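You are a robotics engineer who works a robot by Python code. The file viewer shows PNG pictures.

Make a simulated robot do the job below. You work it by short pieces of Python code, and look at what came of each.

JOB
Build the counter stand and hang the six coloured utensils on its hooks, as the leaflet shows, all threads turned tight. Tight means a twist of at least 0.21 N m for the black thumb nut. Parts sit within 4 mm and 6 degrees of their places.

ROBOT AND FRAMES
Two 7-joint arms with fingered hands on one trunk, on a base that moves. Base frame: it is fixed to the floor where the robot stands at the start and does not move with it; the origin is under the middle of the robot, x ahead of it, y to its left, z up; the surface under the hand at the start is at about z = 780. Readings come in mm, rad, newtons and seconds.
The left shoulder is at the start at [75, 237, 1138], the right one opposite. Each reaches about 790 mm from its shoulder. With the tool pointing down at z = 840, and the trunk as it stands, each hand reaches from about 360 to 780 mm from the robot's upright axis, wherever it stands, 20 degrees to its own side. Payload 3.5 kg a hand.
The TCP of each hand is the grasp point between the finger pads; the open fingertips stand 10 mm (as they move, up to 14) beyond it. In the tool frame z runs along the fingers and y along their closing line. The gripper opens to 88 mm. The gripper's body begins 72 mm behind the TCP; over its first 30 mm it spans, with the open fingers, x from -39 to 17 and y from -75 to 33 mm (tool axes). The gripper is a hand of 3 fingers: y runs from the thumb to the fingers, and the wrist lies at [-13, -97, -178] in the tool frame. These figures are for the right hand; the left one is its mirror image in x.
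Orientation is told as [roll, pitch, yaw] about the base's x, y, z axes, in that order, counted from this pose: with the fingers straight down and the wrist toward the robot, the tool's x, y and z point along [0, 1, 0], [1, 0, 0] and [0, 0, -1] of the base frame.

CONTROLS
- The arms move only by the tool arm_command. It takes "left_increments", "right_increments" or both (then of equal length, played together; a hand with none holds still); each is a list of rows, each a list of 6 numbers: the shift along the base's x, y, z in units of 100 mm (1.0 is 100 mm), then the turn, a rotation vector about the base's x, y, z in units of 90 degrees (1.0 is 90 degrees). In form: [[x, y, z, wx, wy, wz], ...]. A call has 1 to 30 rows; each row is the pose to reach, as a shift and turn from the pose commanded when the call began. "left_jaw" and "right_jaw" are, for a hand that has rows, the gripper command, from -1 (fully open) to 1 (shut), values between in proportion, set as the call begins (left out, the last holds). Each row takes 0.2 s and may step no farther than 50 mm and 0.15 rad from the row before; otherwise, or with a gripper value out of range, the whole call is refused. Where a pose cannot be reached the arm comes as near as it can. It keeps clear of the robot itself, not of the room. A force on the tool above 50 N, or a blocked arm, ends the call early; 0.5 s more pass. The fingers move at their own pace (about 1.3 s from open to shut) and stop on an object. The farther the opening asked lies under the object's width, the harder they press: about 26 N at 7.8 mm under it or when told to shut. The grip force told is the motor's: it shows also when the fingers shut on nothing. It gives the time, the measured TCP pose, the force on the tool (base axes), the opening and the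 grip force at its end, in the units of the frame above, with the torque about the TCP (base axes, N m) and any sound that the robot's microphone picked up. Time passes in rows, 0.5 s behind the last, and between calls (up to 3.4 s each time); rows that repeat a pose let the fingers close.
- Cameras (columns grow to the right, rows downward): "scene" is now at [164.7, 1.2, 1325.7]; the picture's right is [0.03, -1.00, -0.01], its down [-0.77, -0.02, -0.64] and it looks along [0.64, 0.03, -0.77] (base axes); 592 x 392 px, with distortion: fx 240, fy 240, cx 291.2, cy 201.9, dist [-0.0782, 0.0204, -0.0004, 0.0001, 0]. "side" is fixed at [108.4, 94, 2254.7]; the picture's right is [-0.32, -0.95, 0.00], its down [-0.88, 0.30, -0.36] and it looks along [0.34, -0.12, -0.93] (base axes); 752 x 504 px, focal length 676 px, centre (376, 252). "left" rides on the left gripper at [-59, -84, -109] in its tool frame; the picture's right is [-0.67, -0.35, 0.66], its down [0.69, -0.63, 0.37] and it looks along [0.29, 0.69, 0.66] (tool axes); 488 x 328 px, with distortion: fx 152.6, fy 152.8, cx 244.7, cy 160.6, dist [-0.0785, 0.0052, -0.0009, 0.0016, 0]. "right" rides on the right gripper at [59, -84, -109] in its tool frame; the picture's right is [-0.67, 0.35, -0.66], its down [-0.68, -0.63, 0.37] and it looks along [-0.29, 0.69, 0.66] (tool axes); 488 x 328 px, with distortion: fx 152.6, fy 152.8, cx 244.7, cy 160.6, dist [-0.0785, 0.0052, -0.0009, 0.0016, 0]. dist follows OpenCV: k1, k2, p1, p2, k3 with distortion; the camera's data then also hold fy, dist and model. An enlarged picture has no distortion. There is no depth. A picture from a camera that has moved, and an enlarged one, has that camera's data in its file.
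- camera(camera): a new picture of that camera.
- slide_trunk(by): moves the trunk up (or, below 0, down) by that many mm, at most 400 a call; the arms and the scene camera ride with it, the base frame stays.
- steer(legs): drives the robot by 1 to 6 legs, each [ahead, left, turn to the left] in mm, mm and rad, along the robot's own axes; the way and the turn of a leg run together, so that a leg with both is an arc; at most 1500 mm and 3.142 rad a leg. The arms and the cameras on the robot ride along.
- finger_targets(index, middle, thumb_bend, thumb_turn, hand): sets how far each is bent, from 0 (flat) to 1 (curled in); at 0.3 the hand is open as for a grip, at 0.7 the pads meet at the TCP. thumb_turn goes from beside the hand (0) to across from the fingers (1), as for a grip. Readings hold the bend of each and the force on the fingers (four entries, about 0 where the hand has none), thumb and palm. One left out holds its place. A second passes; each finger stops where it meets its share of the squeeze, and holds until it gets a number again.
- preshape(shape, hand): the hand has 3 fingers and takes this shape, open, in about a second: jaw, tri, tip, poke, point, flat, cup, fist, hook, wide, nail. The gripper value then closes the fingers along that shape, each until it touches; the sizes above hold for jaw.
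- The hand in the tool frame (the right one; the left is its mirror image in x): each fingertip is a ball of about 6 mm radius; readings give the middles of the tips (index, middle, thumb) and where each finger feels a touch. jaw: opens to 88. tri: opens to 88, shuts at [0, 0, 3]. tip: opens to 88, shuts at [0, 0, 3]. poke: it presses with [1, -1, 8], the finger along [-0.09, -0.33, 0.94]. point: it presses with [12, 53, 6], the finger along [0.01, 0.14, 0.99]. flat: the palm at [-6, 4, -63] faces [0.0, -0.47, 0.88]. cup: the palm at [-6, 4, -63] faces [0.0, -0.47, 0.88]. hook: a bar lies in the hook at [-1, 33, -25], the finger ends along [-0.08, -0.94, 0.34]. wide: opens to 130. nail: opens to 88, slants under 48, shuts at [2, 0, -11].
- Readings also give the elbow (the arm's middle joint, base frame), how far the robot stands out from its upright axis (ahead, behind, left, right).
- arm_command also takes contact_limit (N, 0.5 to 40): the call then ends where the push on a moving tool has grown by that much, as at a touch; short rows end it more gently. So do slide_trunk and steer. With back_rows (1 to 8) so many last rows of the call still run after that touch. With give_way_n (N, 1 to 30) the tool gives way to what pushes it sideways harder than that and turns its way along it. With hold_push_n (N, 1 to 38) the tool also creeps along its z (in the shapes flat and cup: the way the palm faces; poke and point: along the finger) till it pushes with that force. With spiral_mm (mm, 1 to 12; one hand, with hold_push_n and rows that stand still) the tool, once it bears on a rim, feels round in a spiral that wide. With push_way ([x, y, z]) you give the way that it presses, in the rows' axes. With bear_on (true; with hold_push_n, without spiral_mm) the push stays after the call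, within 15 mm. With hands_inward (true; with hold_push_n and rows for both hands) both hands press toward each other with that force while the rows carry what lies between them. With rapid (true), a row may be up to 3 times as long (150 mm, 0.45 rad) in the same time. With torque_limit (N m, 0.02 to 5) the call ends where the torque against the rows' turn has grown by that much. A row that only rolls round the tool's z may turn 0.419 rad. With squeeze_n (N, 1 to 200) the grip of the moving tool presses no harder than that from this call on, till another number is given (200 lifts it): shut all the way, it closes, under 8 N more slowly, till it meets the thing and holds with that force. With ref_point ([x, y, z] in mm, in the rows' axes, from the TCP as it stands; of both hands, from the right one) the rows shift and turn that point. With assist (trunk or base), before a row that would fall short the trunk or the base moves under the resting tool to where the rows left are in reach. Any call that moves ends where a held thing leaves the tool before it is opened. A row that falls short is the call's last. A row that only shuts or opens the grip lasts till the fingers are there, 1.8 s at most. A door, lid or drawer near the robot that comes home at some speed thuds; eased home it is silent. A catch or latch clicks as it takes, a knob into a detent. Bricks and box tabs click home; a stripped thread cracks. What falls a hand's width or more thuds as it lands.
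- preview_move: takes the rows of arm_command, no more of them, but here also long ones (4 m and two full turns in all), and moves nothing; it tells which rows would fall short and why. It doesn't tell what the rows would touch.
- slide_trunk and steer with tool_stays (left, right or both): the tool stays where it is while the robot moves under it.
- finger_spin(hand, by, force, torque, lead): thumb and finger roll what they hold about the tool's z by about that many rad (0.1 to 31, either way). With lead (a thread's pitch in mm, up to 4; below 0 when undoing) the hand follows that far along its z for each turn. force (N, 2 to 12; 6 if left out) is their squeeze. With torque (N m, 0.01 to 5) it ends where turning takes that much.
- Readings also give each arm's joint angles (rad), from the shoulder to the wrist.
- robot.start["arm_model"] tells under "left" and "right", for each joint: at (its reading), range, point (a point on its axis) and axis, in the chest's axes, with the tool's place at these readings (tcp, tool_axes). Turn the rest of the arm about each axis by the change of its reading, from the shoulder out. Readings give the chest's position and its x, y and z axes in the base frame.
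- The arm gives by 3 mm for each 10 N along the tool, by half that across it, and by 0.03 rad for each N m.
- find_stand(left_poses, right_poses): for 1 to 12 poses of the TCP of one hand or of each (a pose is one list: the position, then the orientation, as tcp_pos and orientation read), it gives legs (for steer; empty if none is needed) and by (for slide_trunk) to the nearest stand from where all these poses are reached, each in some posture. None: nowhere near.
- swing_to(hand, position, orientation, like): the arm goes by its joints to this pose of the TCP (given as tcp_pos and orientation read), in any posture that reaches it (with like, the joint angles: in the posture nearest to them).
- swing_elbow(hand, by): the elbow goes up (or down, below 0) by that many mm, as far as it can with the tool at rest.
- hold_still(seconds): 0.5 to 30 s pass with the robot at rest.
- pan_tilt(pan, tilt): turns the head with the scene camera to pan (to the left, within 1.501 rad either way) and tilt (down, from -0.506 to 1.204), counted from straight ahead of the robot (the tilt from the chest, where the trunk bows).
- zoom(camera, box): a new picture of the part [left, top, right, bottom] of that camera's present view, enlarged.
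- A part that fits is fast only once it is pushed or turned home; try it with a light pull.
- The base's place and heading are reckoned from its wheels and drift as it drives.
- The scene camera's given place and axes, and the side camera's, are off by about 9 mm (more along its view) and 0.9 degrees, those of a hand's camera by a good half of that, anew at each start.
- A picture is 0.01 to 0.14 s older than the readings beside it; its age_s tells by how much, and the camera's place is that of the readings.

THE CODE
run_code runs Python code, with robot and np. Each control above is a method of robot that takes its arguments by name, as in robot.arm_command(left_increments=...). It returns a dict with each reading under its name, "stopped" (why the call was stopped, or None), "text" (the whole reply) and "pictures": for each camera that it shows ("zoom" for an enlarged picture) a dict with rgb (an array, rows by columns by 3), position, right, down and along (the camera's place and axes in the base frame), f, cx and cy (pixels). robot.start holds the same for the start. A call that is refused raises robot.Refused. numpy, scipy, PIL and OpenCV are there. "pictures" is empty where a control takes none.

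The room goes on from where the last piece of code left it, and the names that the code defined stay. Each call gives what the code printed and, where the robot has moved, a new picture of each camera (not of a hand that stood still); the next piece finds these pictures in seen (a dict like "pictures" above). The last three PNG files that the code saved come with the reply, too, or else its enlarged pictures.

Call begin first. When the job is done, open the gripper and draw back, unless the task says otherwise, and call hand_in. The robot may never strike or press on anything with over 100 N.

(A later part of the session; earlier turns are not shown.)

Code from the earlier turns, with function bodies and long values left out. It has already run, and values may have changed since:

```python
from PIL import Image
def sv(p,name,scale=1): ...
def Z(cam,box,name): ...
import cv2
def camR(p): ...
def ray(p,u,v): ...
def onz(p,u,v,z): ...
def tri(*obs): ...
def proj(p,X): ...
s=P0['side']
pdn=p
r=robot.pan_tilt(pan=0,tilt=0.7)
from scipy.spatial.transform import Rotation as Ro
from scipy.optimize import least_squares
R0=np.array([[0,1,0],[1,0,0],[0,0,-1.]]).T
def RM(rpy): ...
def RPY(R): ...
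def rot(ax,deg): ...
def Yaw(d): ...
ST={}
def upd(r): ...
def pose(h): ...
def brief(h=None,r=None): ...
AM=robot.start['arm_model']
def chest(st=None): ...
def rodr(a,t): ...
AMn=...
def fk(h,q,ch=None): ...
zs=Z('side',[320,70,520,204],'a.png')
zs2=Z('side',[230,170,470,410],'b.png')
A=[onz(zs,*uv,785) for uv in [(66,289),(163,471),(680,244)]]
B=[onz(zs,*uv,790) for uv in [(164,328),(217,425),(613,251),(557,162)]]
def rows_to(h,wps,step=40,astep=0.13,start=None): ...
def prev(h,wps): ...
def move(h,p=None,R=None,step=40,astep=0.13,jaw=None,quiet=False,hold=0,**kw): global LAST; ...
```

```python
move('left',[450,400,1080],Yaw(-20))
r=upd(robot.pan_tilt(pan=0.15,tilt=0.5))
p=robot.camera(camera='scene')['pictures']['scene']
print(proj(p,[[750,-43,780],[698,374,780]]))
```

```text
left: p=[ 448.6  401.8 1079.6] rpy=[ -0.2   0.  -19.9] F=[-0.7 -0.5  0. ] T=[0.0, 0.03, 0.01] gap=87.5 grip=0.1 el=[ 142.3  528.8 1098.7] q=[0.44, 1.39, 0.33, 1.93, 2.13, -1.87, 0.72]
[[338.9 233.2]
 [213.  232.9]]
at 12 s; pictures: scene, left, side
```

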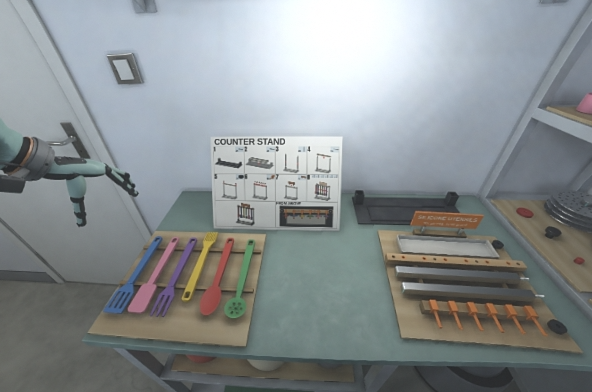

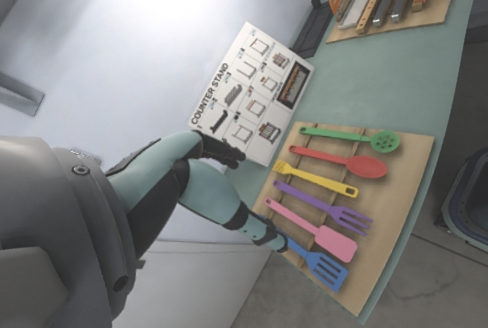

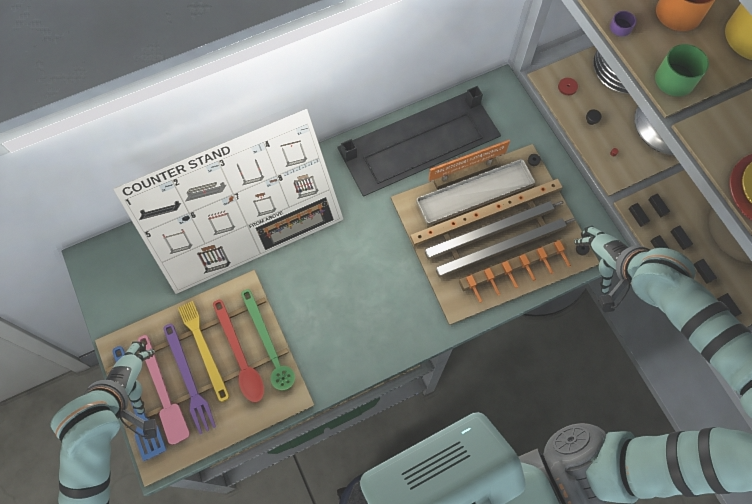

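```python
lz=Z('scene',[200,130,355,235],'a.png')
Z('scene',[265,170,345,232],'b.png')
Z('scene',[210,170,290,232],'c.png')
```

```text
at 12 s; pictures: a.png, b.png, c.png
```

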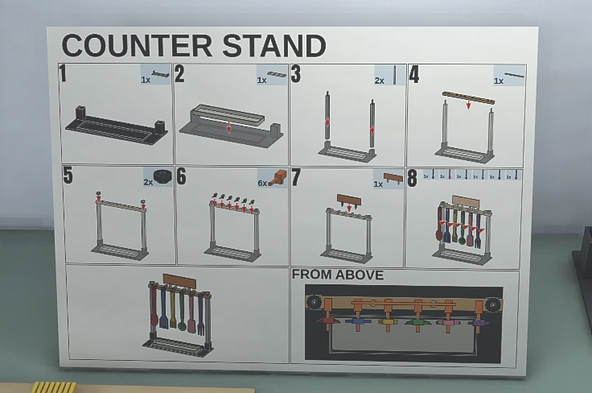

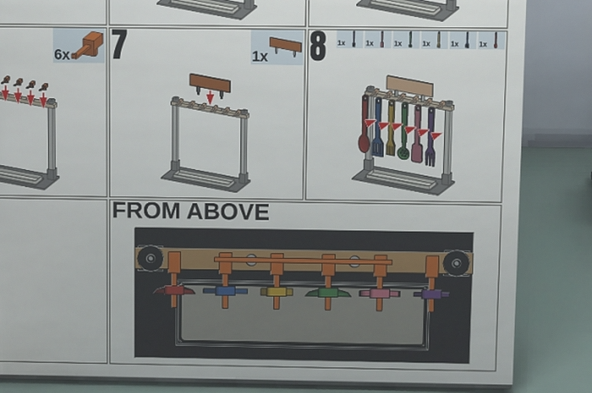

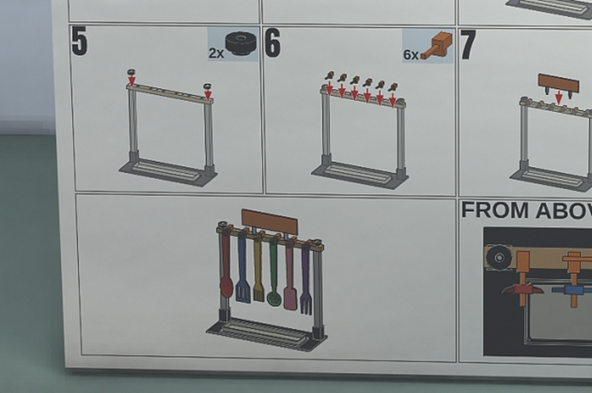

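```python
sz=Z('side',[105,100,355,300],'a.png')
LC=[tri((lz,*a),(sz,*b))[0] for a,b in [((47,26),(82,226)),((539,26),(569,22)),((527,376),(662,300)),((59,367),(240,488))]]
LC=np.array(LC); print(LC)
CAMSZ={'scene':(592,392),'side':(752,504),'left':(488,328),'right':(488,328)}
def snap(cam): return robot.camera(camera=cam)['pictures'][cam]
def zoom_at(cam,pts,margin=6,base=None,minw=None):
    base=base or snap(cam); W,H=CAMSZ[cam]
    uv=proj(base,pts); lo=uv.min(0)-margin; hi=uv.max(0)+margin
    c=(lo+hi)/2; w=max(hi[0]-lo[0],(hi[1]-lo[1])*W/H,minw or W/6); w=min(w,W); h=w*H/W
    c=np.clip(c,[w/2,h/2],[W-w/2,H-h/2])
    z=robot.zoom(camera=cam,box=[float(c[0]-w/2),float(c[1]-h/2),float(c[0]+w/2),float(c[1]+h/2)])['pictures']['zoom']
    z=dict(z); z['cam']=cam; return z
def mont(ims,name,cols=3,w=None):
    ims=[Image.fromarray(np.asarray(i['rgb'] if isinstance(i,dict) else i).astype(np.uint8)) for i in ims]
    if w: ims=[i.resize((w,int(i.height*w/i.width)),Image.LANCZOS) for i in ims]
    W=max(i.width for i in ims);H=max(i.height for i in ims);rows=(len(ims)+cols-1)//cols
    M=Image.new('RGB',(W*min(cols,len(ims)),H*rows))
    for k,i in enumerate(ims): M.paste(i,((k%cols)*W,(k//cols)*H))
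    M.save(name)
CAL=[zoom_at('side',LC)]
for pan,tilt in [(0.15,0.5),(0.7,0.4),(-0.45,0.45),(0.2,0.95),(0.2,0.0),(-0.4,0.8)]:
    upd(robot.pan_tilt(pan=pan,tilt=tilt)); robot.hold_still(seconds=0.5); CAL.append(zoom_at('scene',LC))
upd(robot.pan_tilt(pan=0,tilt=0.65))
LP=[([450,400,1080],Yaw(-20)),([540,330,1000],Yaw(-45)),([580,200,1000],Yaw(0)),([560,100,1000],Yaw(30)),([560,150,1050],rot('y',-35)@Yaw(0)),([560,200,1000],rot('z',-40)@rot('x',-80)@Yaw(0)),([560,250,1000],rot('z',30)@rot('x',-80)@Yaw(0))]
for w in LP: print(prev('left',[w])[:100])
mont(CAL,'a.png',3,500)
```

```text
[[ 840.5  386.6 1057.3]
 [ 895.7  -25.2 1052.2]
 [ 744.4  -42.2  796.4]
 [ 689.5  367.4  807.5]]
every row is in reach
left fingertips at the last pose, as now bent (base frame): [[495.0, 378.0, 10
every row is in reach
left fingertips at the last pose, as now bent (base frame): [[571.0, 291.0, 10
every row is in reach
left fingertips at the last pose, as now bent (base frame): [[629.0, 194.0, 10
every row is in reach
left fingertips at the last pose, as now bent (base frame): [[605.0, 119.0, 10
every row is in reach
left fingertips at the last pose, as now bent (base frame): [[601.0, 144.0, 10
every row is in reach
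left fingertips at the last pose, as now bent (base frame): [[596.0, 166.0, 10
every row is in reach
left fingertips at the last pose, as now bent (base frame): [[604.0, 271.0, 10
at 25 s; pictures: scene, side, a.png
```

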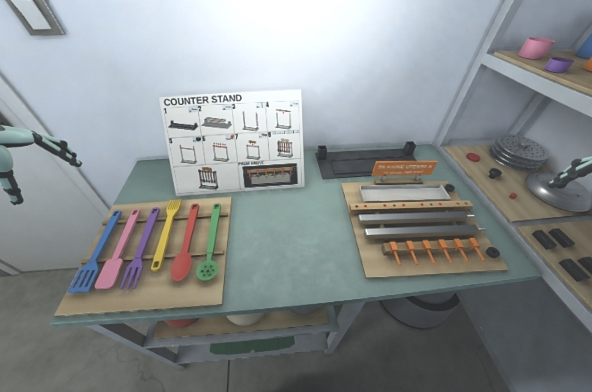

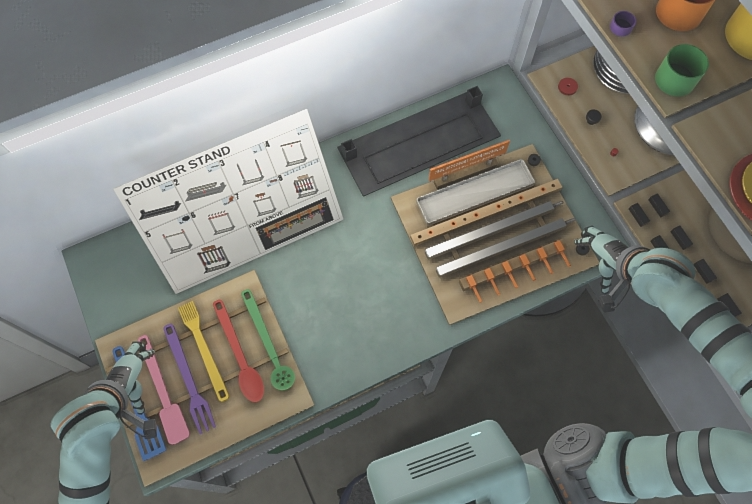

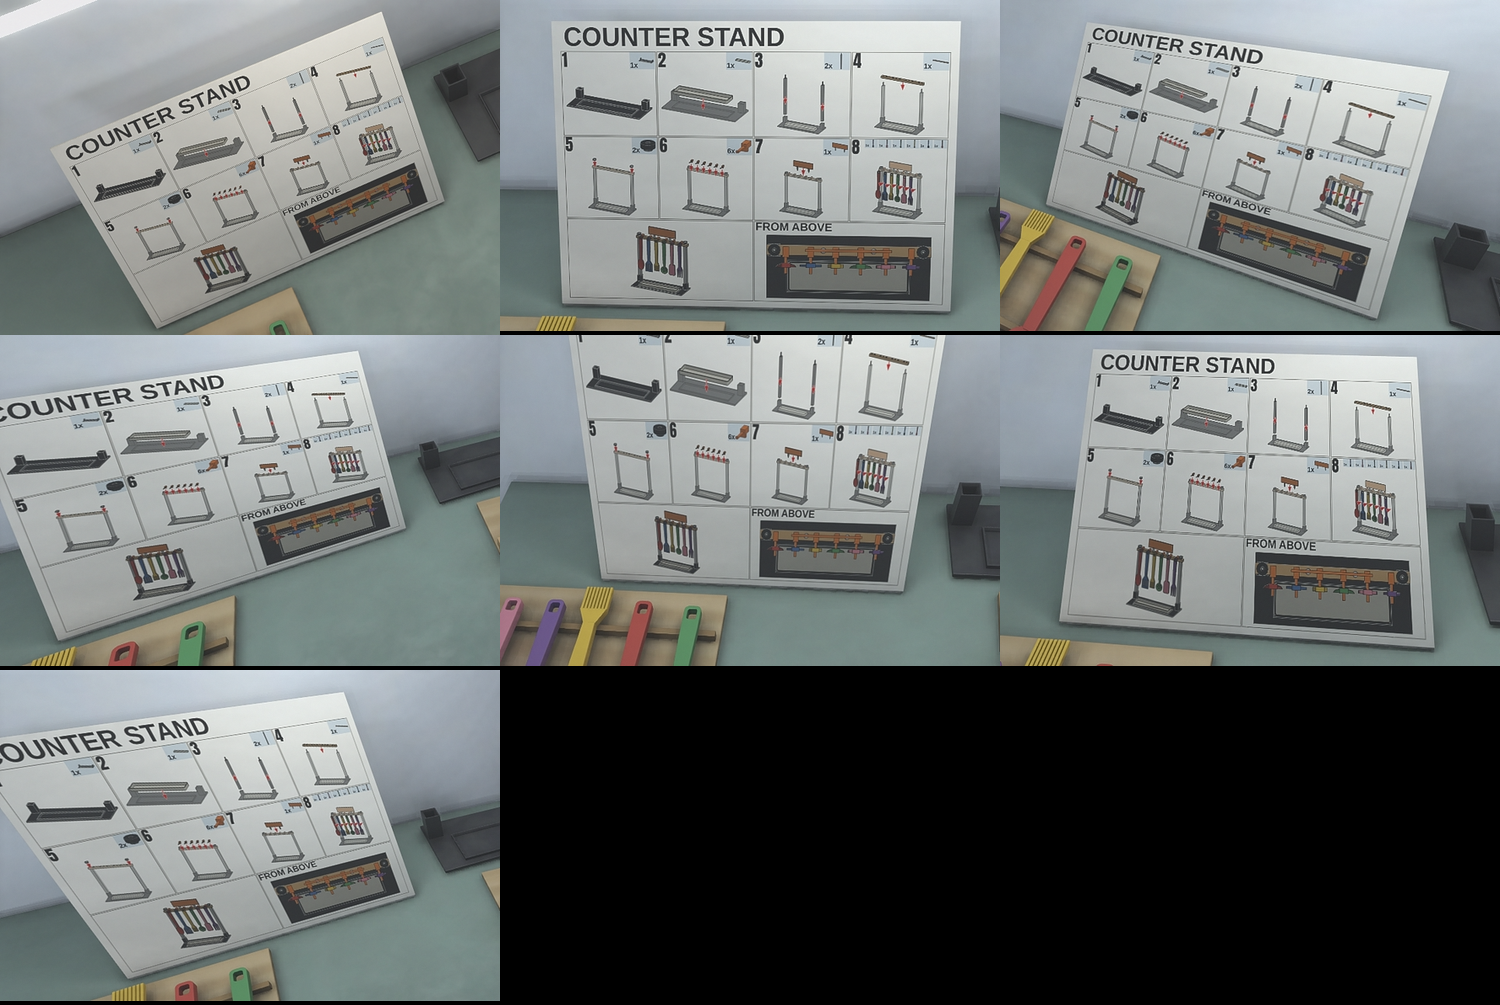

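```python
def calshot(h):
    upd(robot.hold_still(seconds=0.5))
    z=zoom_at(h,LC); z['tcp']=pose(h); z['q']=list(ST[h+'_joint angles']); z['chest']=chest(); CAL.append(z); return z
n0=len(CAL)
for p,R in LP:
    r=move('left',p,R)
    if r['stopped']: break
    calshot('left')
mont(CAL[n0:],'a.png',3,488)
```

```text
left: p=[ 450.2  399.7 1081.4] rpy=[ -0.1   0.  -19.9] F=[ 0.7  0.  -0.9] T=[-0.02, -0.02, -0.01] gap=87.5 grip=0.0 el=[ 143.4  529.1 1096.4] q=[0.45, 1.4, 0.32, 1.93, 2.12, -1.87, 0.72]
left: p=[ 540.1  329.3 1000.2] rpy=[  0.1  -0.2 -45.3] F=[ 0.   0.3 -0.2] T=[-0.02, 0.01, 0.04] gap=87.5 grip=0.0 el=[ 241.3  466.6 1026.9] q=[0.79, 1.01, -0.04, 1.65, 1.99, -1.9, 0.25]
left: p=[580.  200.1 999.9] rpy=[ 0.2  0.2 -0.2] F=[ 0.2  0.7 -1.6] T=[0.02, -0.01, -0.02] gap=87.5 grip=0.0 el=[ 310.1  402.8 1048.5] q=[1.09, 0.83, -0.48, 1.81, 1.47, -2.04, 1.47]
left: p=[ 561.1  100.6 1000.7] rpy=[ 0.3 -0.1 30.3] F=[0.2 0.2 0.8] T=[0.01, 0.0, 0.03] gap=87.5 grip=0.1 el=[ 365.   326.2 1113.4] q=[1.47, 0.67, -0.96, 1.72, 1.79, -2.5, 2.61]
left: p=[ 558.3  149.2 1049.7] rpy=[ -0.2 -34.9  -0.4] F=[ 0.1  0.9 -0.7] T=[0.0, 0.05, -0.01] gap=87.5 grip=0.1 el=[ 297.2  438.8 1090.7] q=[1.18, 1.03, -0.87, 2.24, 0.82, -1.76, 1.87]
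left: p=[ 561.3  200.6 1000.2] rpy=[-79.9   0.1 -39.6] F=[-0.3  0.8 -0.5] T=[0.03, 0.02, 0.0] gap=87.5 grip=0.1 el=[ 307.1  385.2 1013.4] q=[1.02, 0.72, -0.31, 0.85, 2.88, -1.96, 0.62]
left: p=[ 559.2  249.3 1000. ] rpy=[-80.1   0.3  29.7] F=[-0.3 -0.5 -0.1] T=[0.03, 0.02, 0.01] gap=87.5 grip=0.0 el=[134.4 404.9 886.3] q=[0.29, 0.58, 0.13, 2.02, 1.11, -0.84, 1.5]
at 42 s; pictures: scene, left, side, a.png
```

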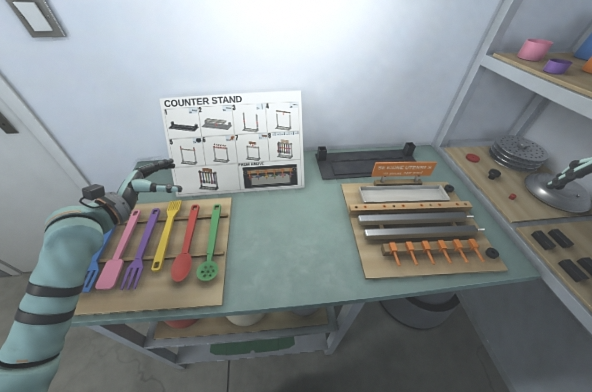

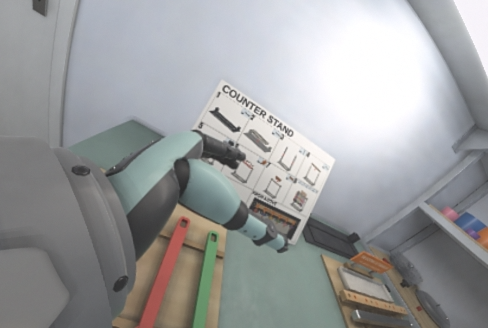

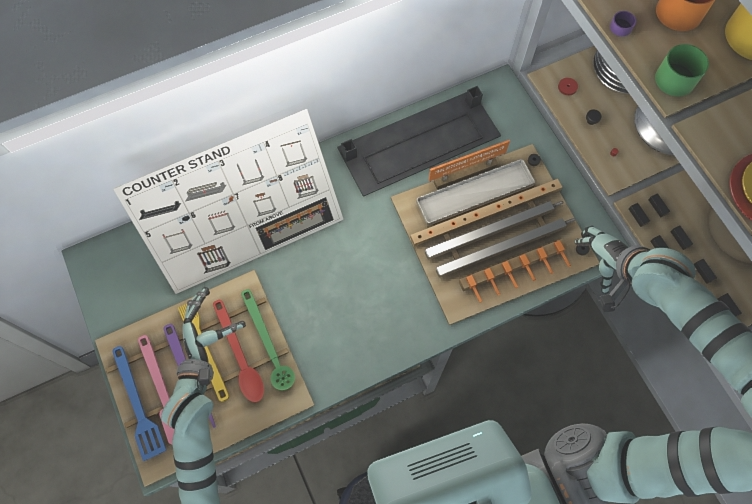

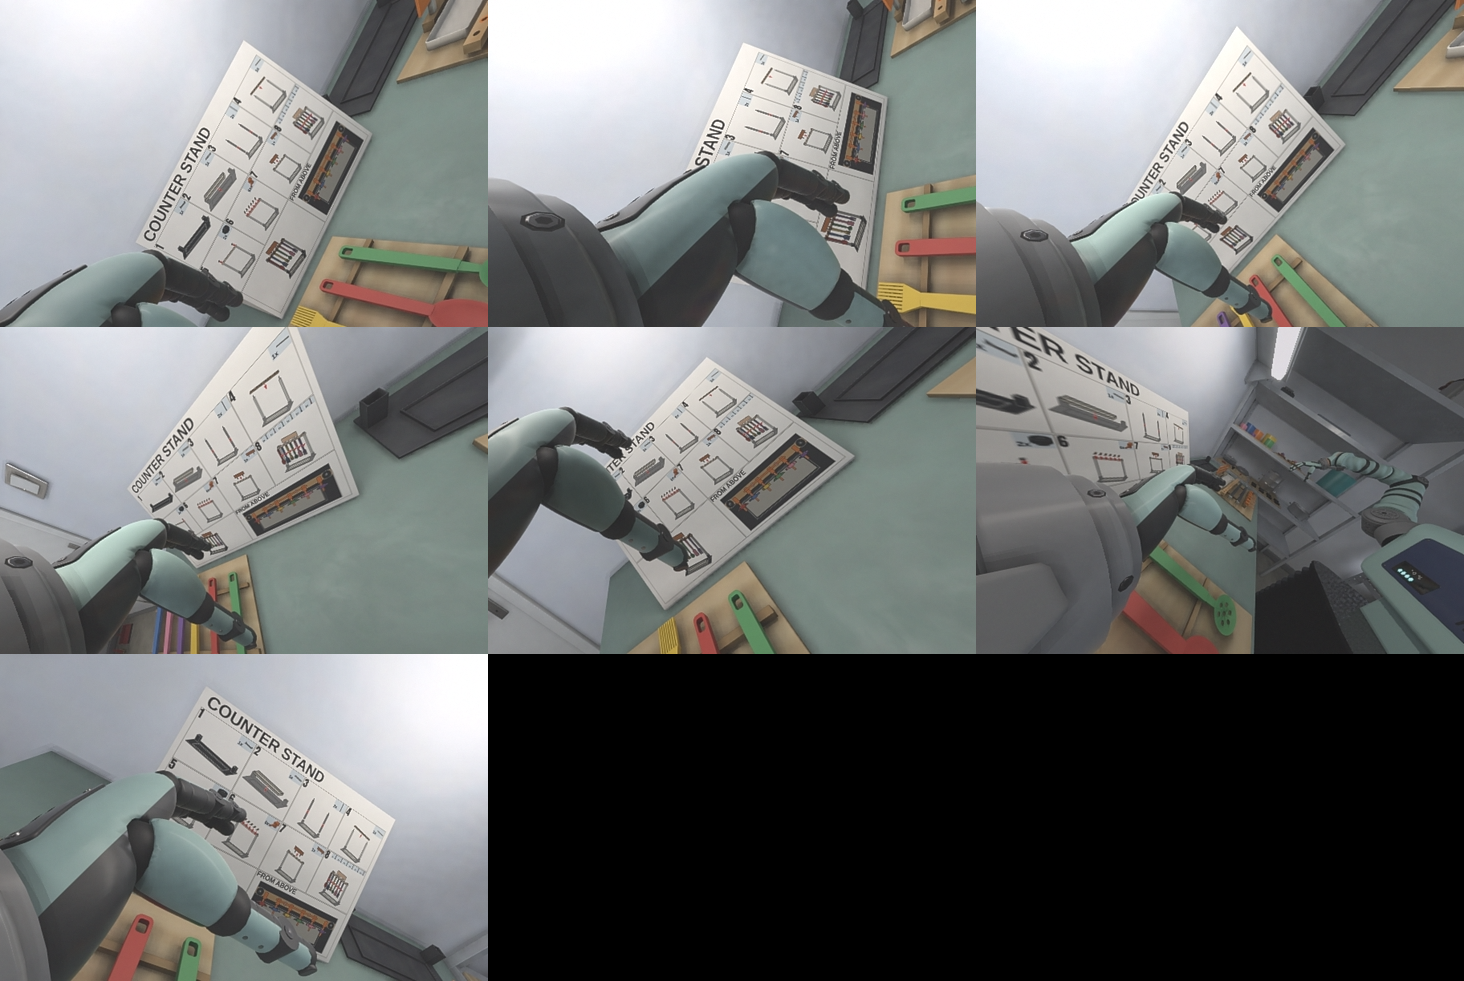

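```python
move('left',[450,350,1020],rot('z',20)@rot('x',-40)@Yaw(0)); calshot('left')
move('left',[400,450,1060],Yaw(-20))
RP=[([500,-300,1050],Yaw(10)),([560,-150,1000],Yaw(0)),([560,-50,1000],Yaw(-20)),([560,-50,1000],Yaw(40)),([560,-50,1050],rot('y',-35)@Yaw(0)),([560,-80,1020],rot('z',0)@rot('x',70)@Yaw(0))]
n0=len(CAL)
for p,R in RP:
    t=prev('right',[(p,R)])
    if not t.startswith('every'): print(t); continue
    r=move('right',p,R)
    if r['stopped']: break
    calshot('right')
mont(CAL[n0:],'a.png',3,488)
```

```text
left: p=[ 451.7  350.4 1022.7] rpy=[-40.3  -0.5  19.8] F=[0.1 0.6 0.1] T=[0.02, 0.03, 0.0] gap=87.5 grip=0.0 el=[  68.6  526.9 1034.7] q=[0.01, 1.22, 0.45, 2.18, 1.68, -1.27, 1.42]
left: p=[ 399.   450.8 1057.3] rpy=[  0.3  -0.1 -19.9] F=[-0.1 -0.8  0.7] T=[0.03, 0.01, 0.0] gap=87.5 grip=0.0 el=[  61.3  542.2 1092.1] q=[-0.05, 1.4, 0.7, 1.96, 2.15, -1.74, 0.49]
right: p=[ 499.7 -299.5 1050.5] rpy=[ 0.2 -0.2 10. ] F=[0.1 0.  0.1] T=[0.01, 0.02, -0.01] gap=87.7 grip=0.2 el=[ 157.8 -437.4 1328. ] q=[-0.32, 2.4, 0.41, 1.95, 2.02, -0.65, 0.77]
right hand would fall short: row 1 (row 1: joint 1, 2 at its end (1 is at the shoulder); short by 49.0 mm and 0.052 rad; another posture of the arm reaches the last pose; with assist the robot looks for a place from which the rows are in reach)
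right fingertips at the last pose, as now bent (base frame): [[608.0, -145.0, 998.0], [609.0, -159.0, 997.0], [509.0, -150.0, 999.0]]
right hand would fall short: row 1 (row 1: joint 1, 2 at its end (1 is at the shoulder); short by 143.0 mm and 0.279 rad; another posture of the arm reaches the last pose; with assist the robot looks for a place from which the rows are in reach)
right fingertips at the last pose, as now bent (base frame): [[607.0, -62.0, 998.0], [603.0, -76.0, 997.0], [512.0, -33.0, 999.0]]
right hand would fall short: row 1 (row 1: joint 1, 2 at its end (1 is at the shoulder); short by 113.0 mm and 0.227 rad; another posture of the arm reaches the last pose; with assist the robot looks for a place from which the rows are in reach)
right fingertips at the last pose, as now bent (base frame): [[594.0, -15.0, 998.0], [603.0, -25.0, 997.0], [521.0, -82.0, 999.0]]
right hand would fall short: row 1 (row 1: joint 1, 2 at its end (1 is at the shoulder); short by 100.0 mm and 0.244 rad; another posture of the arm reaches the last pose; with assist the robot looks for a place from which the rows are in reach)
right fingertips at the last pose, as now bent (base frame): [[601.0, -45.0, 1077.0], [602.0, -59.0, 1076.0], [519.0, -50.0, 1021.0]]
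right hand would fall short: row 1 (row 1: joint 1, 5 at its end (1 is at the shoulder); short by 59.0 mm and 0.332 rad; another posture of the arm reaches the last pose; with assist the robot looks for a place from which the rows are in reach)
right fingertips at the last pose, as now bent (base frame): [[608.0, -76.0, 1024.0], [609.0, -80.0, 1011.0], [509.0, -79.0, 1020.0]]
at 50 s; pictures: scene, right, left, side, a.png
```

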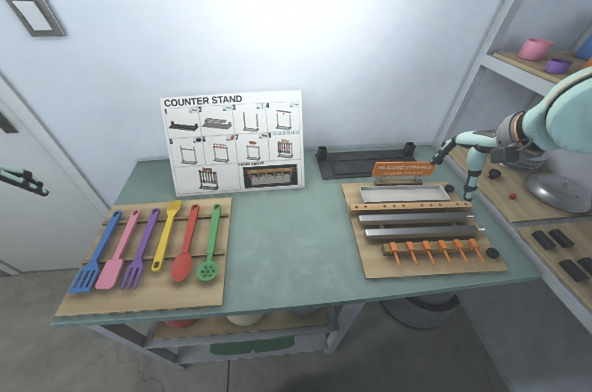

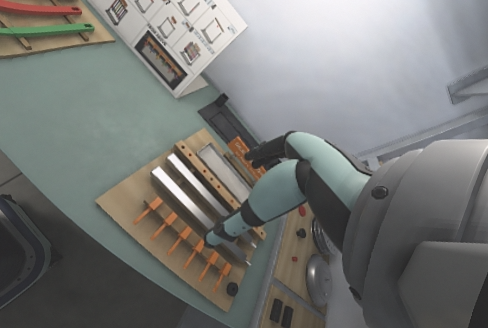

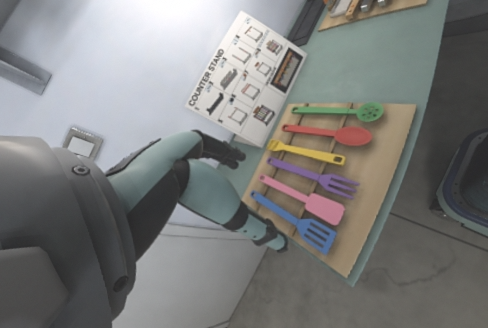

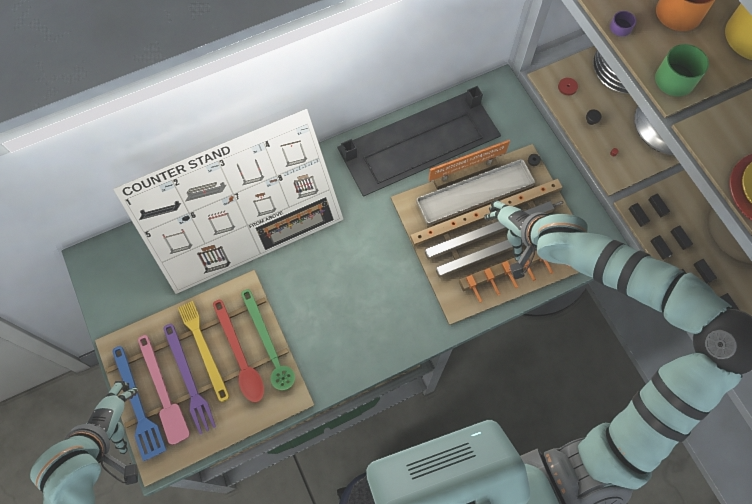

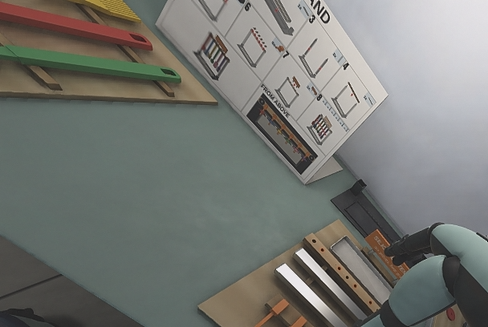

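```python
r=upd(robot.swing_elbow(hand='right',by=-250)); brief('right')
n0=len(CAL)
for p,R in RP:
    t=prev('right',[(p,R)])
    if not t.startswith('every'): print(t); continue
    r=move('right',p,R)
    if r['stopped']: break
    calshot('right')
mont(CAL[n0:],'a.png',3,488)
```

```text
right: p=[ 499.2 -299.8 1050.5] rpy=[ 0.1 -0.1  9.9] F=[ 0.  -0.5 -0.7] T=[0.03, 0.05, 0.02] gap=87.7 grip=0.1 el=[ 166.2 -488.1 1252.2] q=[-1.11, 2.18, 1.38, 1.92, 1.82, -1.06, 0.95]
right: p=[ 499.6 -299.2 1050.4] rpy=[ 0.1 -0.2 10. ] F=[-0.3  0.5 -0.2] T=[-0.02, -0.02, 0.03] gap=87.7 grip=0.0 el=[ 168.1 -489.  1256.1] q=[-1.11, 2.18, 1.38, 1.92, 1.82, -1.06, 0.95]
right hand would fall short: row 1 (row 1: joint 1, 2 at its end (1 is at the shoulder); short by 49.0 mm and 0.052 rad; another posture of the arm reaches the last pose; with assist the robot looks for a place from which the rows are in reach)
right fingertips at the last pose, as now bent (base frame): [[609.0, -145.0, 997.0], [610.0, -159.0, 996.0], [510.0, -150.0, 998.0]]
right hand would fall short: row 1 (row 1: joint 1, 2 at its end (1 is at the shoulder); short by 144.0 mm and 0.279 rad; another posture of the arm reaches the last pose; with assist the robot looks for a place from which the rows are in reach)
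right fingertips at the last pose, as now bent (base frame): [[607.0, -62.0, 997.0], [604.0, -75.0, 996.0], [513.0, -33.0, 998.0]]
right hand would fall short: row 1 (row 1: joint 1, 2 at its end (1 is at the shoulder); short by 114.0 mm and 0.227 rad; another posture of the arm reaches the last pose; with assist the robot looks for a place from which the rows are in reach)
right fingertips at the last pose, as now bent (base frame): [[594.0, -15.0, 997.0], [604.0, -25.0, 996.0], [521.0, -82.0, 998.0]]
right hand would fall short: row 1 (row 1: joint 1, 2 at its end (1 is at the shoulder); short by 101.0 mm and 0.244 rad; another posture of the arm reaches the last pose; with assist the robot looks for a place from which the rows are in reach)
right fingertips at the last pose, as now bent (base frame): [[601.0, -45.0, 1075.0], [602.0, -59.0, 1075.0], [519.0, -50.0, 1019.0]]
right hand would fall short: row 1 (row 1: joint 1, 5 at its end (1 is at the shoulder); short by 59.0 mm and 0.332 rad; another posture of the arm reaches the last pose; with assist the robot looks for a place from which the rows are in reach)
right fingertips at the last pose, as now bent (base frame): [[609.0, -76.0, 1023.0], [610.0, -80.0, 1009.0], [510.0, -79.0, 1019.0]]
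at 52 s; pictures: scene, side, a.png
```

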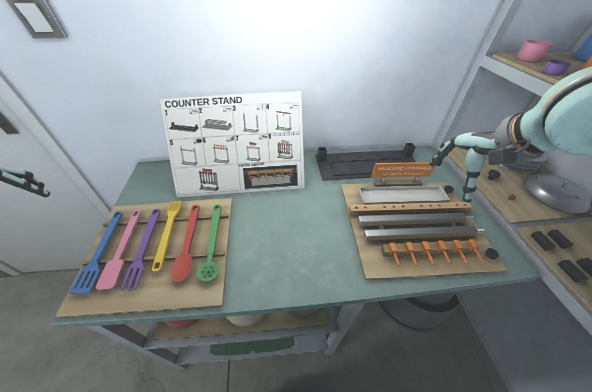

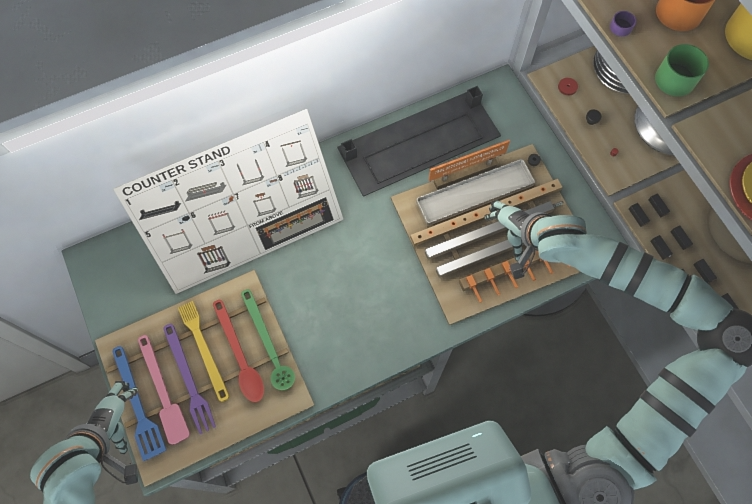

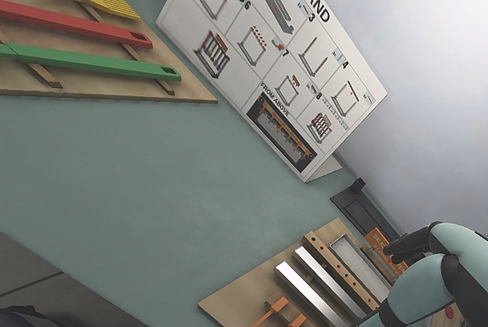

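```python
def ik(h,p,R,q0,ch=None,wreg=0.5,elb=None):
    m=AMn[h]; q0=np.array(q0,float); ch=ch or chest()
    def f(q):
        P,Q,pts,_=fk(h,q,ch)
        e=[P-np.array(p),200*Ro.from_matrix(Q@R.T).as_rotvec(),wreg*(q-q0)]
        if elb is not None: e.append(0.01*(pts[3]-elb))
        return np.concatenate(e)
    s_=least_squares(f,np.clip(q0,m['rng'][:,0]+.06,m['rng'][:,1]-.06),bounds=(m['rng'][:,0]+.05,m['rng'][:,1]-.05))
    return s_.x,float(np.linalg.norm(s_.fun[:6]))
np.set_printoptions(precision=2)
q,e=ik('right',[500,-300,1050],Yaw(10),[0.8,1.1,-0.1,1.9,1.8,-1.9,1.0]); print(q,e)
qa=np.array(ST['right_joint angles'])
for t in np.linspace(0,1,9):
    P,Q,pts,_=fk('right',qa+(q-qa)*t); print(P.round(),pts[3].round(),pts[5].round())
qR=q
```

```text
[ 0.82  1.19 -0.14  2.02  1.81 -1.95  1.18] 0.0005667030685243428
[ 496. -298. 1053.] [ 165. -486. 1255.] [ 403. -327. 1230.]
[ 485. -361. 1082.] [ 128. -501. 1258.] [ 381. -365. 1256.]
[ 468. -413. 1097.] [  97. -515. 1243.] [ 360. -400. 1269.]
[ 451. -447. 1097.] [  79. -527. 1215.] [ 343. -428. 1267.]
[ 443. -459. 1083.] [  76. -536. 1178.] [ 337. -445. 1255.]
[ 448. -448. 1064.] [  92. -538. 1138.] [ 344. -445. 1239.]
[ 462. -416. 1048.] [ 124. -532. 1104.] [ 363. -426. 1225.]
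[ 482. -364. 1043.] [ 170. -516. 1082.] [ 386. -387. 1220.]
[ 500. -300. 1050.] [ 223. -489. 1075.] [ 407. -329. 1228.]
at 52 s; pictures: none, as the robot has not moved
```

```python
def swing(h,p,R,like=None):
    a=dict(hand=h,position=[float(x) for x in p],orientation=[float(x) for x in RPY(R)])
    if like is not None: a['like']=[float(x) for x in like]
    r=upd(robot.swing_to(**a)); brief(h); return r
swing('right',[500,-300,1050],Yaw(10),qR)
n0=len(CAL)
for p,R in RP:
    t=prev('right',[(p,R)])
    if not t.startswith('every'): print(t); continue
    r=move('right',p,R)
    if r['stopped']: break
    calshot('right')
mont(CAL[n0:],'a.png',3,488)
```

```text
right: p=[ 500.2 -299.5 1048.9] rpy=[0.11 0.23 9.97] F=[ 0.   0.7 -0.2] T=[0.06, -0.01, -0.01] gap=87.7 grip=0.0 el=[ 217.4 -498.4 1091.9] q=[0.84, 1.26, -0.19, 2.04, 1.81, -1.87, 1.18]
right: p=[ 500.3 -300.9 1050.9] rpy=[-0.06 -0.34  9.91] F=[0.6 0.  0. ] T=[0.01, 0.02, -0.03] gap=87.7 grip=0.0 el=[ 217.6 -498.9 1092.7] q=[0.84, 1.26, -0.18, 2.04, 1.81, -1.87, 1.18]
right: p=[ 559.7 -148.3  999.5] rpy=[-0.17  0.34  0.11] F=[-0.1  0.  -1.3] T=[0.03, 0.0, 0.0] gap=87.7 grip=0.0 el=[ 325.2 -389.1 1068.2] q=[1.2, 0.84, -0.67, 1.88, 1.51, -2.06, 1.68]
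right: p=[ 561.1  -51.6 1000.4] rpy=[  0.34  -0.34 -20.  ] F=[-0.5  0.   0.5] T=[-0.03, 0.0, 0.01] gap=87.7 grip=0.1 el=[ 371.6 -294.4 1104.8] q=[1.48, 0.57, -0.95, 1.68, 1.65, -2.38, 2.39]
right: p=[ 559.6  -50.  1001.3] rpy=[ 0.    0.17 39.88] F=[-0.4 -0.7  0.9] T=[0.0, 0.0, -0.02] gap=87.7 grip=0.0 el=[ 345.8 -333.8 1047. ] q=[1.23, 0.62, -0.6, 1.7, 1.56, -1.78, 0.9]
right: p=[ 560.1  -50.1 1050.3] rpy=[ -0.4  -35.12   0.4 ] F=[-0.6 -0.7 -0.3] T=[-0.02, 0.02, -0.01] gap=87.7 grip=0.1 el=[ 333.6 -311.3 1001.4] q=[1.11, 0.51, -0.72, 2.09, 0.69, -2.08, 1.73]
right: p=[ 558.7  -80.6 1019.2] rpy=[69.9   0.46 -0.4 ] F=[ 0.8  0.4 -1.1] T=[0.02, 0.0, 0.02] gap=87.7 grip=0.0 el=[ 244.8 -382.2  929.9] q=[0.68, 0.62, -0.22, 1.87, 1.44, -1.04, 1.36]
at 69 s; pictures: scene, right, side, a.png
```

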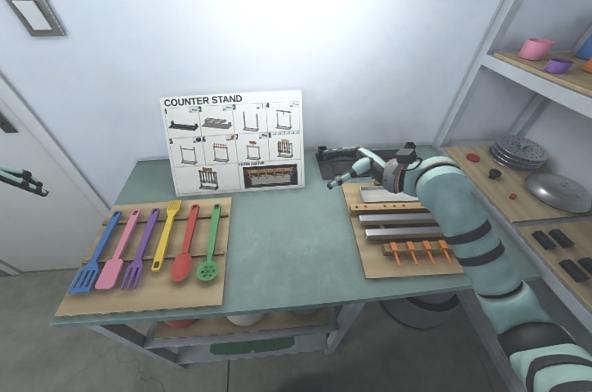

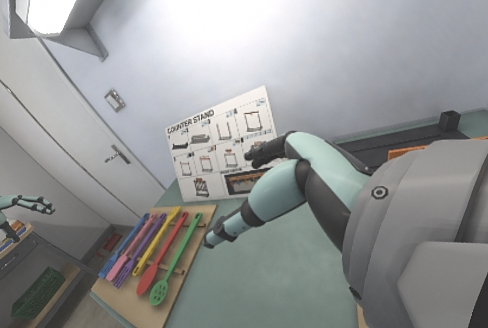

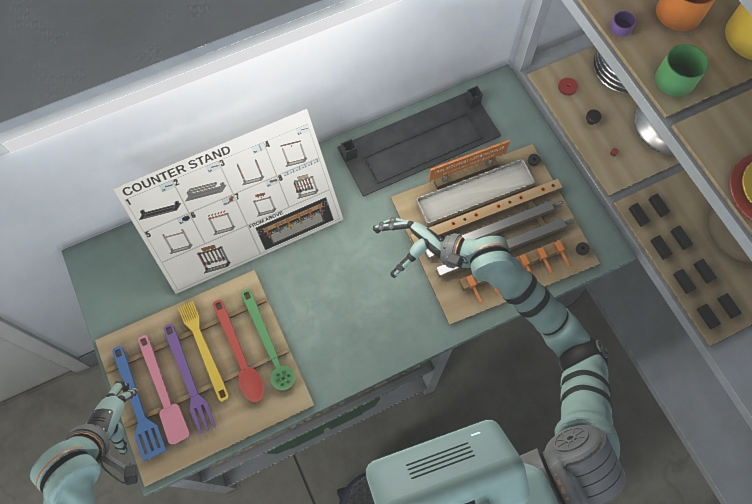

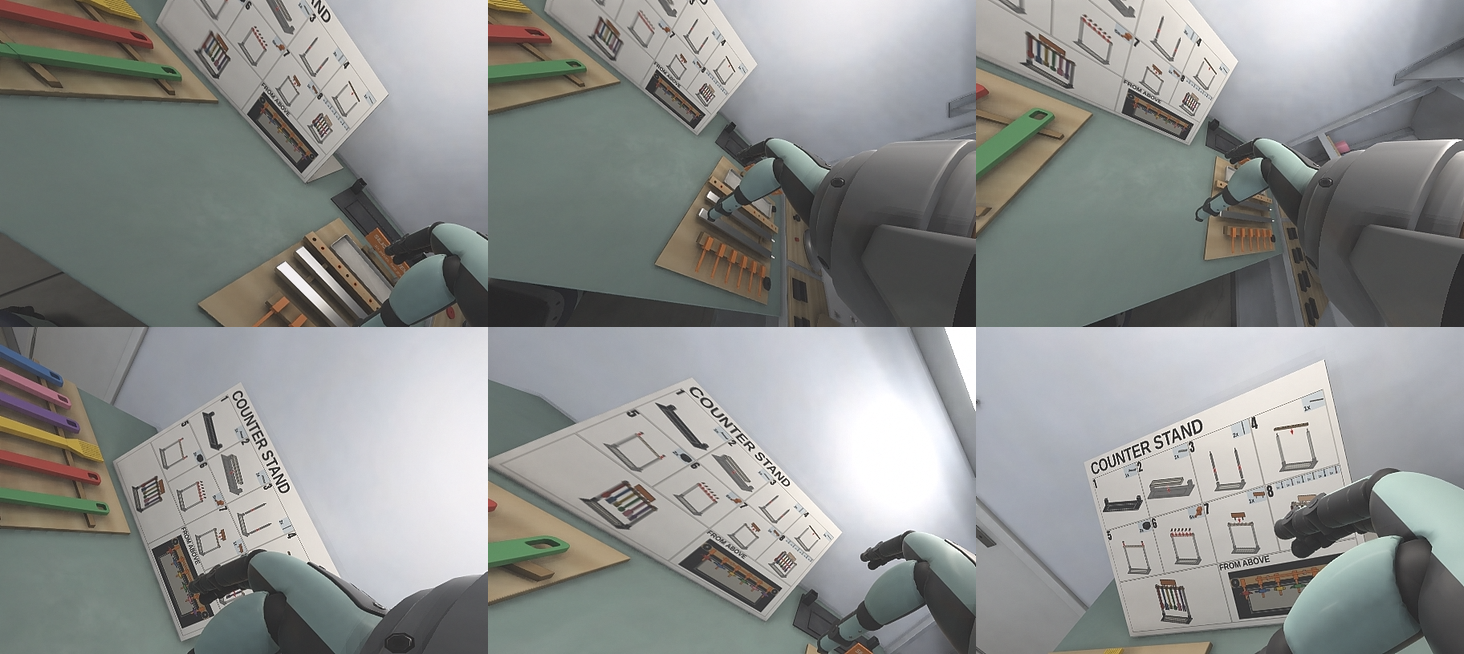

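```python
np.set_printoptions(precision=1)
CORR={c:np.zeros(6) for c in CAMSZ}
def fix(p,cam=None,x=None):
    cam=cam or p['cam']; x=CORR[cam] if x is None else x
    raw=p.get('raw') or {k:np.array(p[k],float) for k in('position','right','down','along')}
    Rr=Ro.from_matrix(camR(raw)).as_matrix(); Rn=Rr@Ro.from_rotvec(x[3:]/1000).as_matrix()
    q=dict(p); q['raw']=raw; q['cam']=cam; q['position']=raw['position']+Rr@x[:3]; q['right'],q['down'],q['along']=Rn.T
    return q
def rect(p,O,U,V,nx,ny,res):
    a,b=np.meshgrid(np.arange(nx)*res,np.arange(ny)*res)
    X=O+a.reshape(-1,1)*U+b.reshape(-1,1)*V
    uv=projf(p,X).reshape(ny,nx,2).astype(np.float32)
    return cv2.remap(np.asarray(p['rgb']).astype(np.uint8),uv[...,0],uv[...,1],cv2.INTER_CUBIC)
def projf(p,X):
    c=(np.atleast_2d(X)-p['position'])@camR(p); x=c[:,0]/c[:,2]; y=c[:,1]/c[:,2]
    d=p.get('dist')
    if d is not None:
        r2=x*x+y*y; k=1+d[0]*r2+d[1]*r2**2+d[4]*r2**3
        x,y=x*k+2*d[2]*x*y+d[3]*(r2+2*x*x),y*k+d[2]*(r2+2*y*y)+2*d[3]*x*y
    return np.stack([p['f']*x+p['cx'],p.get('fy',p['f'])*y+p['cy']],1)
def prep(im):
    g=cv2.cvtColor(im,cv2.COLOR_RGB2GRAY).astype(np.float32); return cv2.GaussianBlur(g,(0,0),1.3)
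def match_all(O,U,V,search=22):
    res=0.8; nx,ny=600,460; O=O-30*U-30*V
    ref=prep(rect(fix(CAL[0]),O,U,V,nx,ny,res))
    mask=np.zeros((ny,nx),np.uint8); mask[62:395,62:535]=1
    fs=cv2.goodFeaturesToTrack(ref,70,0.02,24,mask=mask,blockSize=11)[:,0].astype(int)
    obs=[];w=18
    for k,p in enumerate(CAL):
        pf=fix(p); im=prep(rect(pf,O,U,V,nx,ny,res)); L=[]
        for j,(x,y) in enumerate(fs):
            T=ref[y-w:y+w+1,x-w:x+w+1]; S=im[y-w-search:y+w+search+1,x-w-search:x+w+search+1]
            if S.shape!=(2*(w+search)+1,)*2: continue
            M=cv2.matchTemplate(S,T,cv2.TM_CCOEFF_NORMED); _,mx,_,(a,b)=cv2.minMaxLoc(M)
            if mx<0.85 or min(a,b)==0 or max(a,b)==2*search: continue
            da=0.5*(M[b,a-1]-M[b,a+1])/(M[b,a-1]-2*mx+M[b,a+1]); db=0.5*(M[b-1,a]-M[b+1,a])/(M[b-1,a]-2*mx+M[b+1,a])
            X=O+(x+a+da-search)*res*U+(y+b+db-search)*res*V
            L.append((k,j,*projf(pf,X)[0]))
        obs+=L
    return np.array(obs),O+fs[:,:1]*res*U+fs[:,1:]*res*V
U=LC[1]-LC[0]+LC[2]-LC[3];U/=np.linalg.norm(U);V=LC[3]-LC[0]+LC[2]-LC[1];V-=U*(U@V);V/=np.linalg.norm(V)
obs,X0=match_all(LC[0],U,V)
print(np.bincount(obs[:,0].astype(int)))
cams=list(CAMSZ)
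from scipy.sparse import lil_matrix
def BA(obs,X0,per=True):
    K=len(CAL);J=len(X0); ki=obs[:,0].astype(int); ji=obs[:,1].astype(int)
    def f(v):
        X=v[24:24+3*J].reshape(J,3); E=v[24+3*J:].reshape(K,6); out=np.zeros((len(obs),2))
        for k,p in enumerate(CAL):
            m=ki==k
            if m.any(): c=cams.index(p['cam']); out[m]=(projf(fix(p,x=v[6*c:6*c+6]+E[k]),X[ji[m]])-obs[m,2:])/0.4
        return np.concatenate([out.ravel(),(v[:24].reshape(4,6)/[6,6,9,12,12,12]).ravel(),(E/[.3,.3,.3,1.5,1.5,1.5]).ravel()])
    v0=np.concatenate([np.concatenate([CORR[c] for c in cams]),X0.ravel(),np.zeros(6*K)])
    S=lil_matrix((2*len(obs)+24+6*K,len(v0)))
    for i in range(len(obs)):
        c=cams.index(CAL[ki[i]]['cam'])
        for a,n in((6*c,6),(24+3*ji[i],3),(24+3*J+6*ki[i],6)): S[2*i:2*i+2,a:a+n]=1
    for i in range(24): S[2*len(obs)+i,i]=1
    for i in range(6*K): S[2*len(obs)+24+i,24+3*J+i]=1
    from scipy.optimize._numdiff import approx_derivative,group_columns
    g=group_columns(S)
    jac=lambda v: approx_derivative(f,v,method='2-point',abs_step=1e-4,sparsity=(S,g)).toarray()
    v=v0
    for it in range(12):
        r=f(v); Jm=jac(v); w=np.ones(len(r)); 
        if it>1: w[:2*len(obs)]=1/np.sqrt(1+(r[:2*len(obs)]/2)**2)
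        H=(Jm*w[:,None]).T@(Jm*w[:,None])+1e-4*np.eye(len(v)); v=v-np.linalg.solve(H,(Jm*w[:,None]).T@(r*w))
    return v,f(v)[:2*len(obs)].reshape(-1,2)*0.4,np.sqrt(np.diag(np.linalg.inv(H))[:24])
v,res,sd=BA(obs,X0)
for i,c in enumerate(cams): print(c,v[6*i:6*i+6],sd[6*i:6*i+6])
E=v[24+3*len(X0):].reshape(-1,6)
for k,p in enumerate(CAL):
    m=obs[:,0]==k; print(k,p['cam'],m.sum(),np.round(np.median(np.abs(res[m])),2) if m.any() else '',E[k])
```

```text
[70 70 70 67 56 70 57 70 44 57 41 53 41 53 70 43 44 39 46 51 37 56 36]
scene [  9.6   0.7   1.1  -7.6  -9.7 -12. ] [0.4 0.5 0.6 0.9 0.8 0.9]
side [ 2.7 -5.1  9.7 -1.1 -0.3 10.2] [2.1 2.1 1.3 2.  2.  1.8]
left [ -1.8   0.6   1.    5.7 -12.7  -2.7] [0.4 0.4 0.4 1.  1.1 1. ]
right [ 4.   0.6 -4.3 -1.3 -0.8  1.9] [0.6 0.5 0.5 1.2 1.3 1. ]
0 side 70 0.06 [ 0.  -0.   0.  -0.  -0.   0.2]
1 scene 70 0.04 [ 0.   0.  -0.   0.1 -0.3 -0.1]
2 scene 70 0.04 [ 0.   0.  -0.1  0.1  0.   0.1]
3 scene 67 0.04 [ 0.   0.   0.  -0.1  0.2 -0.1]
4 scene 56 0.04 [ 0.  -0.   0.1 -0.1 -0.2 -0.1]
5 scene 70 0.05 [ 0.  -0.  -0.1 -0.2 -0.1  0. ]
6 scene 57 0.03 [-0.  -0.   0.1  0.1  0.2 -0. ]
7 left 70 0.04 [ 0.1  0.2 -0.2 -1.1  1.3  0.5]
8 left 44 0.04 [-0.2 -0.  -0.2  1.1 -1.9  0.5]
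9 left 57 0.07 [ 0.   0.1  0.1 -0.8  0.4 -0.5]
10 left 41 0.08 [-0.  -0.1  0.   0.2  0.4 -0.6]
11 left 53 0.05 [ 0.2 -0.1 -0.   1.3  1.6  0.6]
12 left 41 0.11 [-0.  -0.1 -0.   0.4 -0.1  0.3]
13 left 53 0.04 [-0.1  0.1  0.3 -1.1 -1.5 -0. ]
14 left 70 0.06 [ 0.1 -0.1 -0.   0.1 -0.3 -1. ]
15 right 43 0.06 [ 0.  -0.   0.  -0.4  0.4  0.3]
16 right 44 0.05 [ 0.   0.  -0.  -0.3  0.5  1. ]
17 right 39 0.05 [-0.1 -0.1 -0.   0.4 -0.7 -0.5]
18 right 46 0.09 [ 0.2  0.1 -0.  -0.4  1.9  0.9]
19 right 51 0.05 [-0.2  0.   0.1 -1.2 -0.3 -0.7]
20 right 37 0.04 [-0.1 -0.1  0.1  0.7 -1.5  0.5]
21 right 56 0.06 [ 0.3  0.1 -0.3  0.9  0.2 -0.4]
22 right 36 0.07 [-0.1 -0.1  0.2  0.4 -0.5 -1. ]
at 69 s; pictures: none, as the robot has not moved
```

```python
for i,c in enumerate(cams): CORR[c]=v[6*i:6*i+6].copy()
XL=v[24:24+3*len(X0)].reshape(-1,3)
cL=XL.mean(0); nL=np.linalg.svd(XL-cL)[2][2]; print('plane',cL,nL*100,np.abs((XL-cL)@nL).max())
def onplane(p,u,v,P,n):
    o,d=ray(p,u,v); return o+d*((np.array(P)-o)@n)/(d@n)
lz['cam']='scene'
LC=np.array([onplane(fix(lz),*a,cL,nL) for a in [(47,26),(539,26),(527,376),(59,367)]]); print(LC)
def look(cam,pts,margin=6,minw=None):
    b=fix(snap(cam),cam); return fix(zoom_at(cam,np.atleast_2d(np.array(pts,float)),margin,b,minw))
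def box3(c,r):
    r=np.ones(3)*r; return np.array(c,float)+np.array([[i,j,k] for i in(-1,1) for j in(-1,1) for k in(-1,1)])*r
def ortho(p,c,half,z=None,res=None,grid=10,U=(0,-1,0),V=(-1,0,0),px=700,gain=1.0):
    # view on the plane through c, image right=U, down=V ; ticks labelled with coordinates along -U/-V or offsets
    c=np.array(c,float);U=np.array(U,float);V=np.array(V,float); hx,hy=(half,half) if np.isscalar(half) else half
    res=res or 2*hx/px; nx,ny=int(round(2*hx/res))+1,int(round(2*hy/res))+1
    im=rect(p,c-hx*U-hy*V,U,V,nx,ny,res)
    if gain!=1: im=(255*(im/255.)**(1/gain)).astype(np.uint8)
    im=np.ascontiguousarray(im); ov=im.copy()
    if grid:
        for a in np.arange(-(hx//grid)*grid,hx+.01,grid):
            x=int(round((a+hx)/res)); cv2.line(ov,(x,0),(x,ny),(0,255,255) if a else (255,0,0),1)
        for b in np.arange(-(hy//grid)*grid,hy+.01,grid):
            y=int(round((b+hy)/res)); cv2.line(ov,(0,y),(nx,y),(0,255,255) if b else (255,0,0),1)
        im=cv2.addWeighted(im,0.75,ov,0.25,0)
        for a in np.arange(-(hx//grid)*grid,hx+.01,grid): cv2.putText(im,f'{a:g}',(int((a+hx)/res)+2,11),0,0.35,(255,255,0),1)
        for b in np.arange(-(hy//grid)*grid,hy+.01,grid): cv2.putText(im,f'{b:g}',(1,int((b+hy)/res)-2),0,0.35,(255,255,0),1)
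    return im
move('right',[560,-150,1000],Yaw(0),quiet=True)
move('right',[520,-470,960],Yaw(0))
upd(robot.pan_tilt(pan=-0.5,tilt=0.75)); upd(robot.hold_still(seconds=0.5))
A1=look('right',[[500,-300,800],[760,-170,800],[760,-400,890],[430,-190,780]])
sv(A1,'a.png',2)
```

```text
plane [807.8 158.3 921.3] [-85.6  -9.2  50.9] 52.74218820489241
[[ 855.4  388.9 1043.1]
 [ 901.2  -29.7 1044.4]
 [ 749.4  -47.4  785.9]
 [ 702.8  371.4  783.3]]
right: p=[ 517.  -470.3  959. ] rpy=[ 0.3  0.1 -0.1] F=[-0.6  0.1  1.2] T=[-0.01, -0.02, 0.01] gap=87.7 grip=0.0 el=[ 142.1 -531.8 1097.6] q=[0.42, 1.45, -0.11, 1.71, 1.66, -1.29, 0.67]
at 75 s; pictures: scene, right, side, a.png
```

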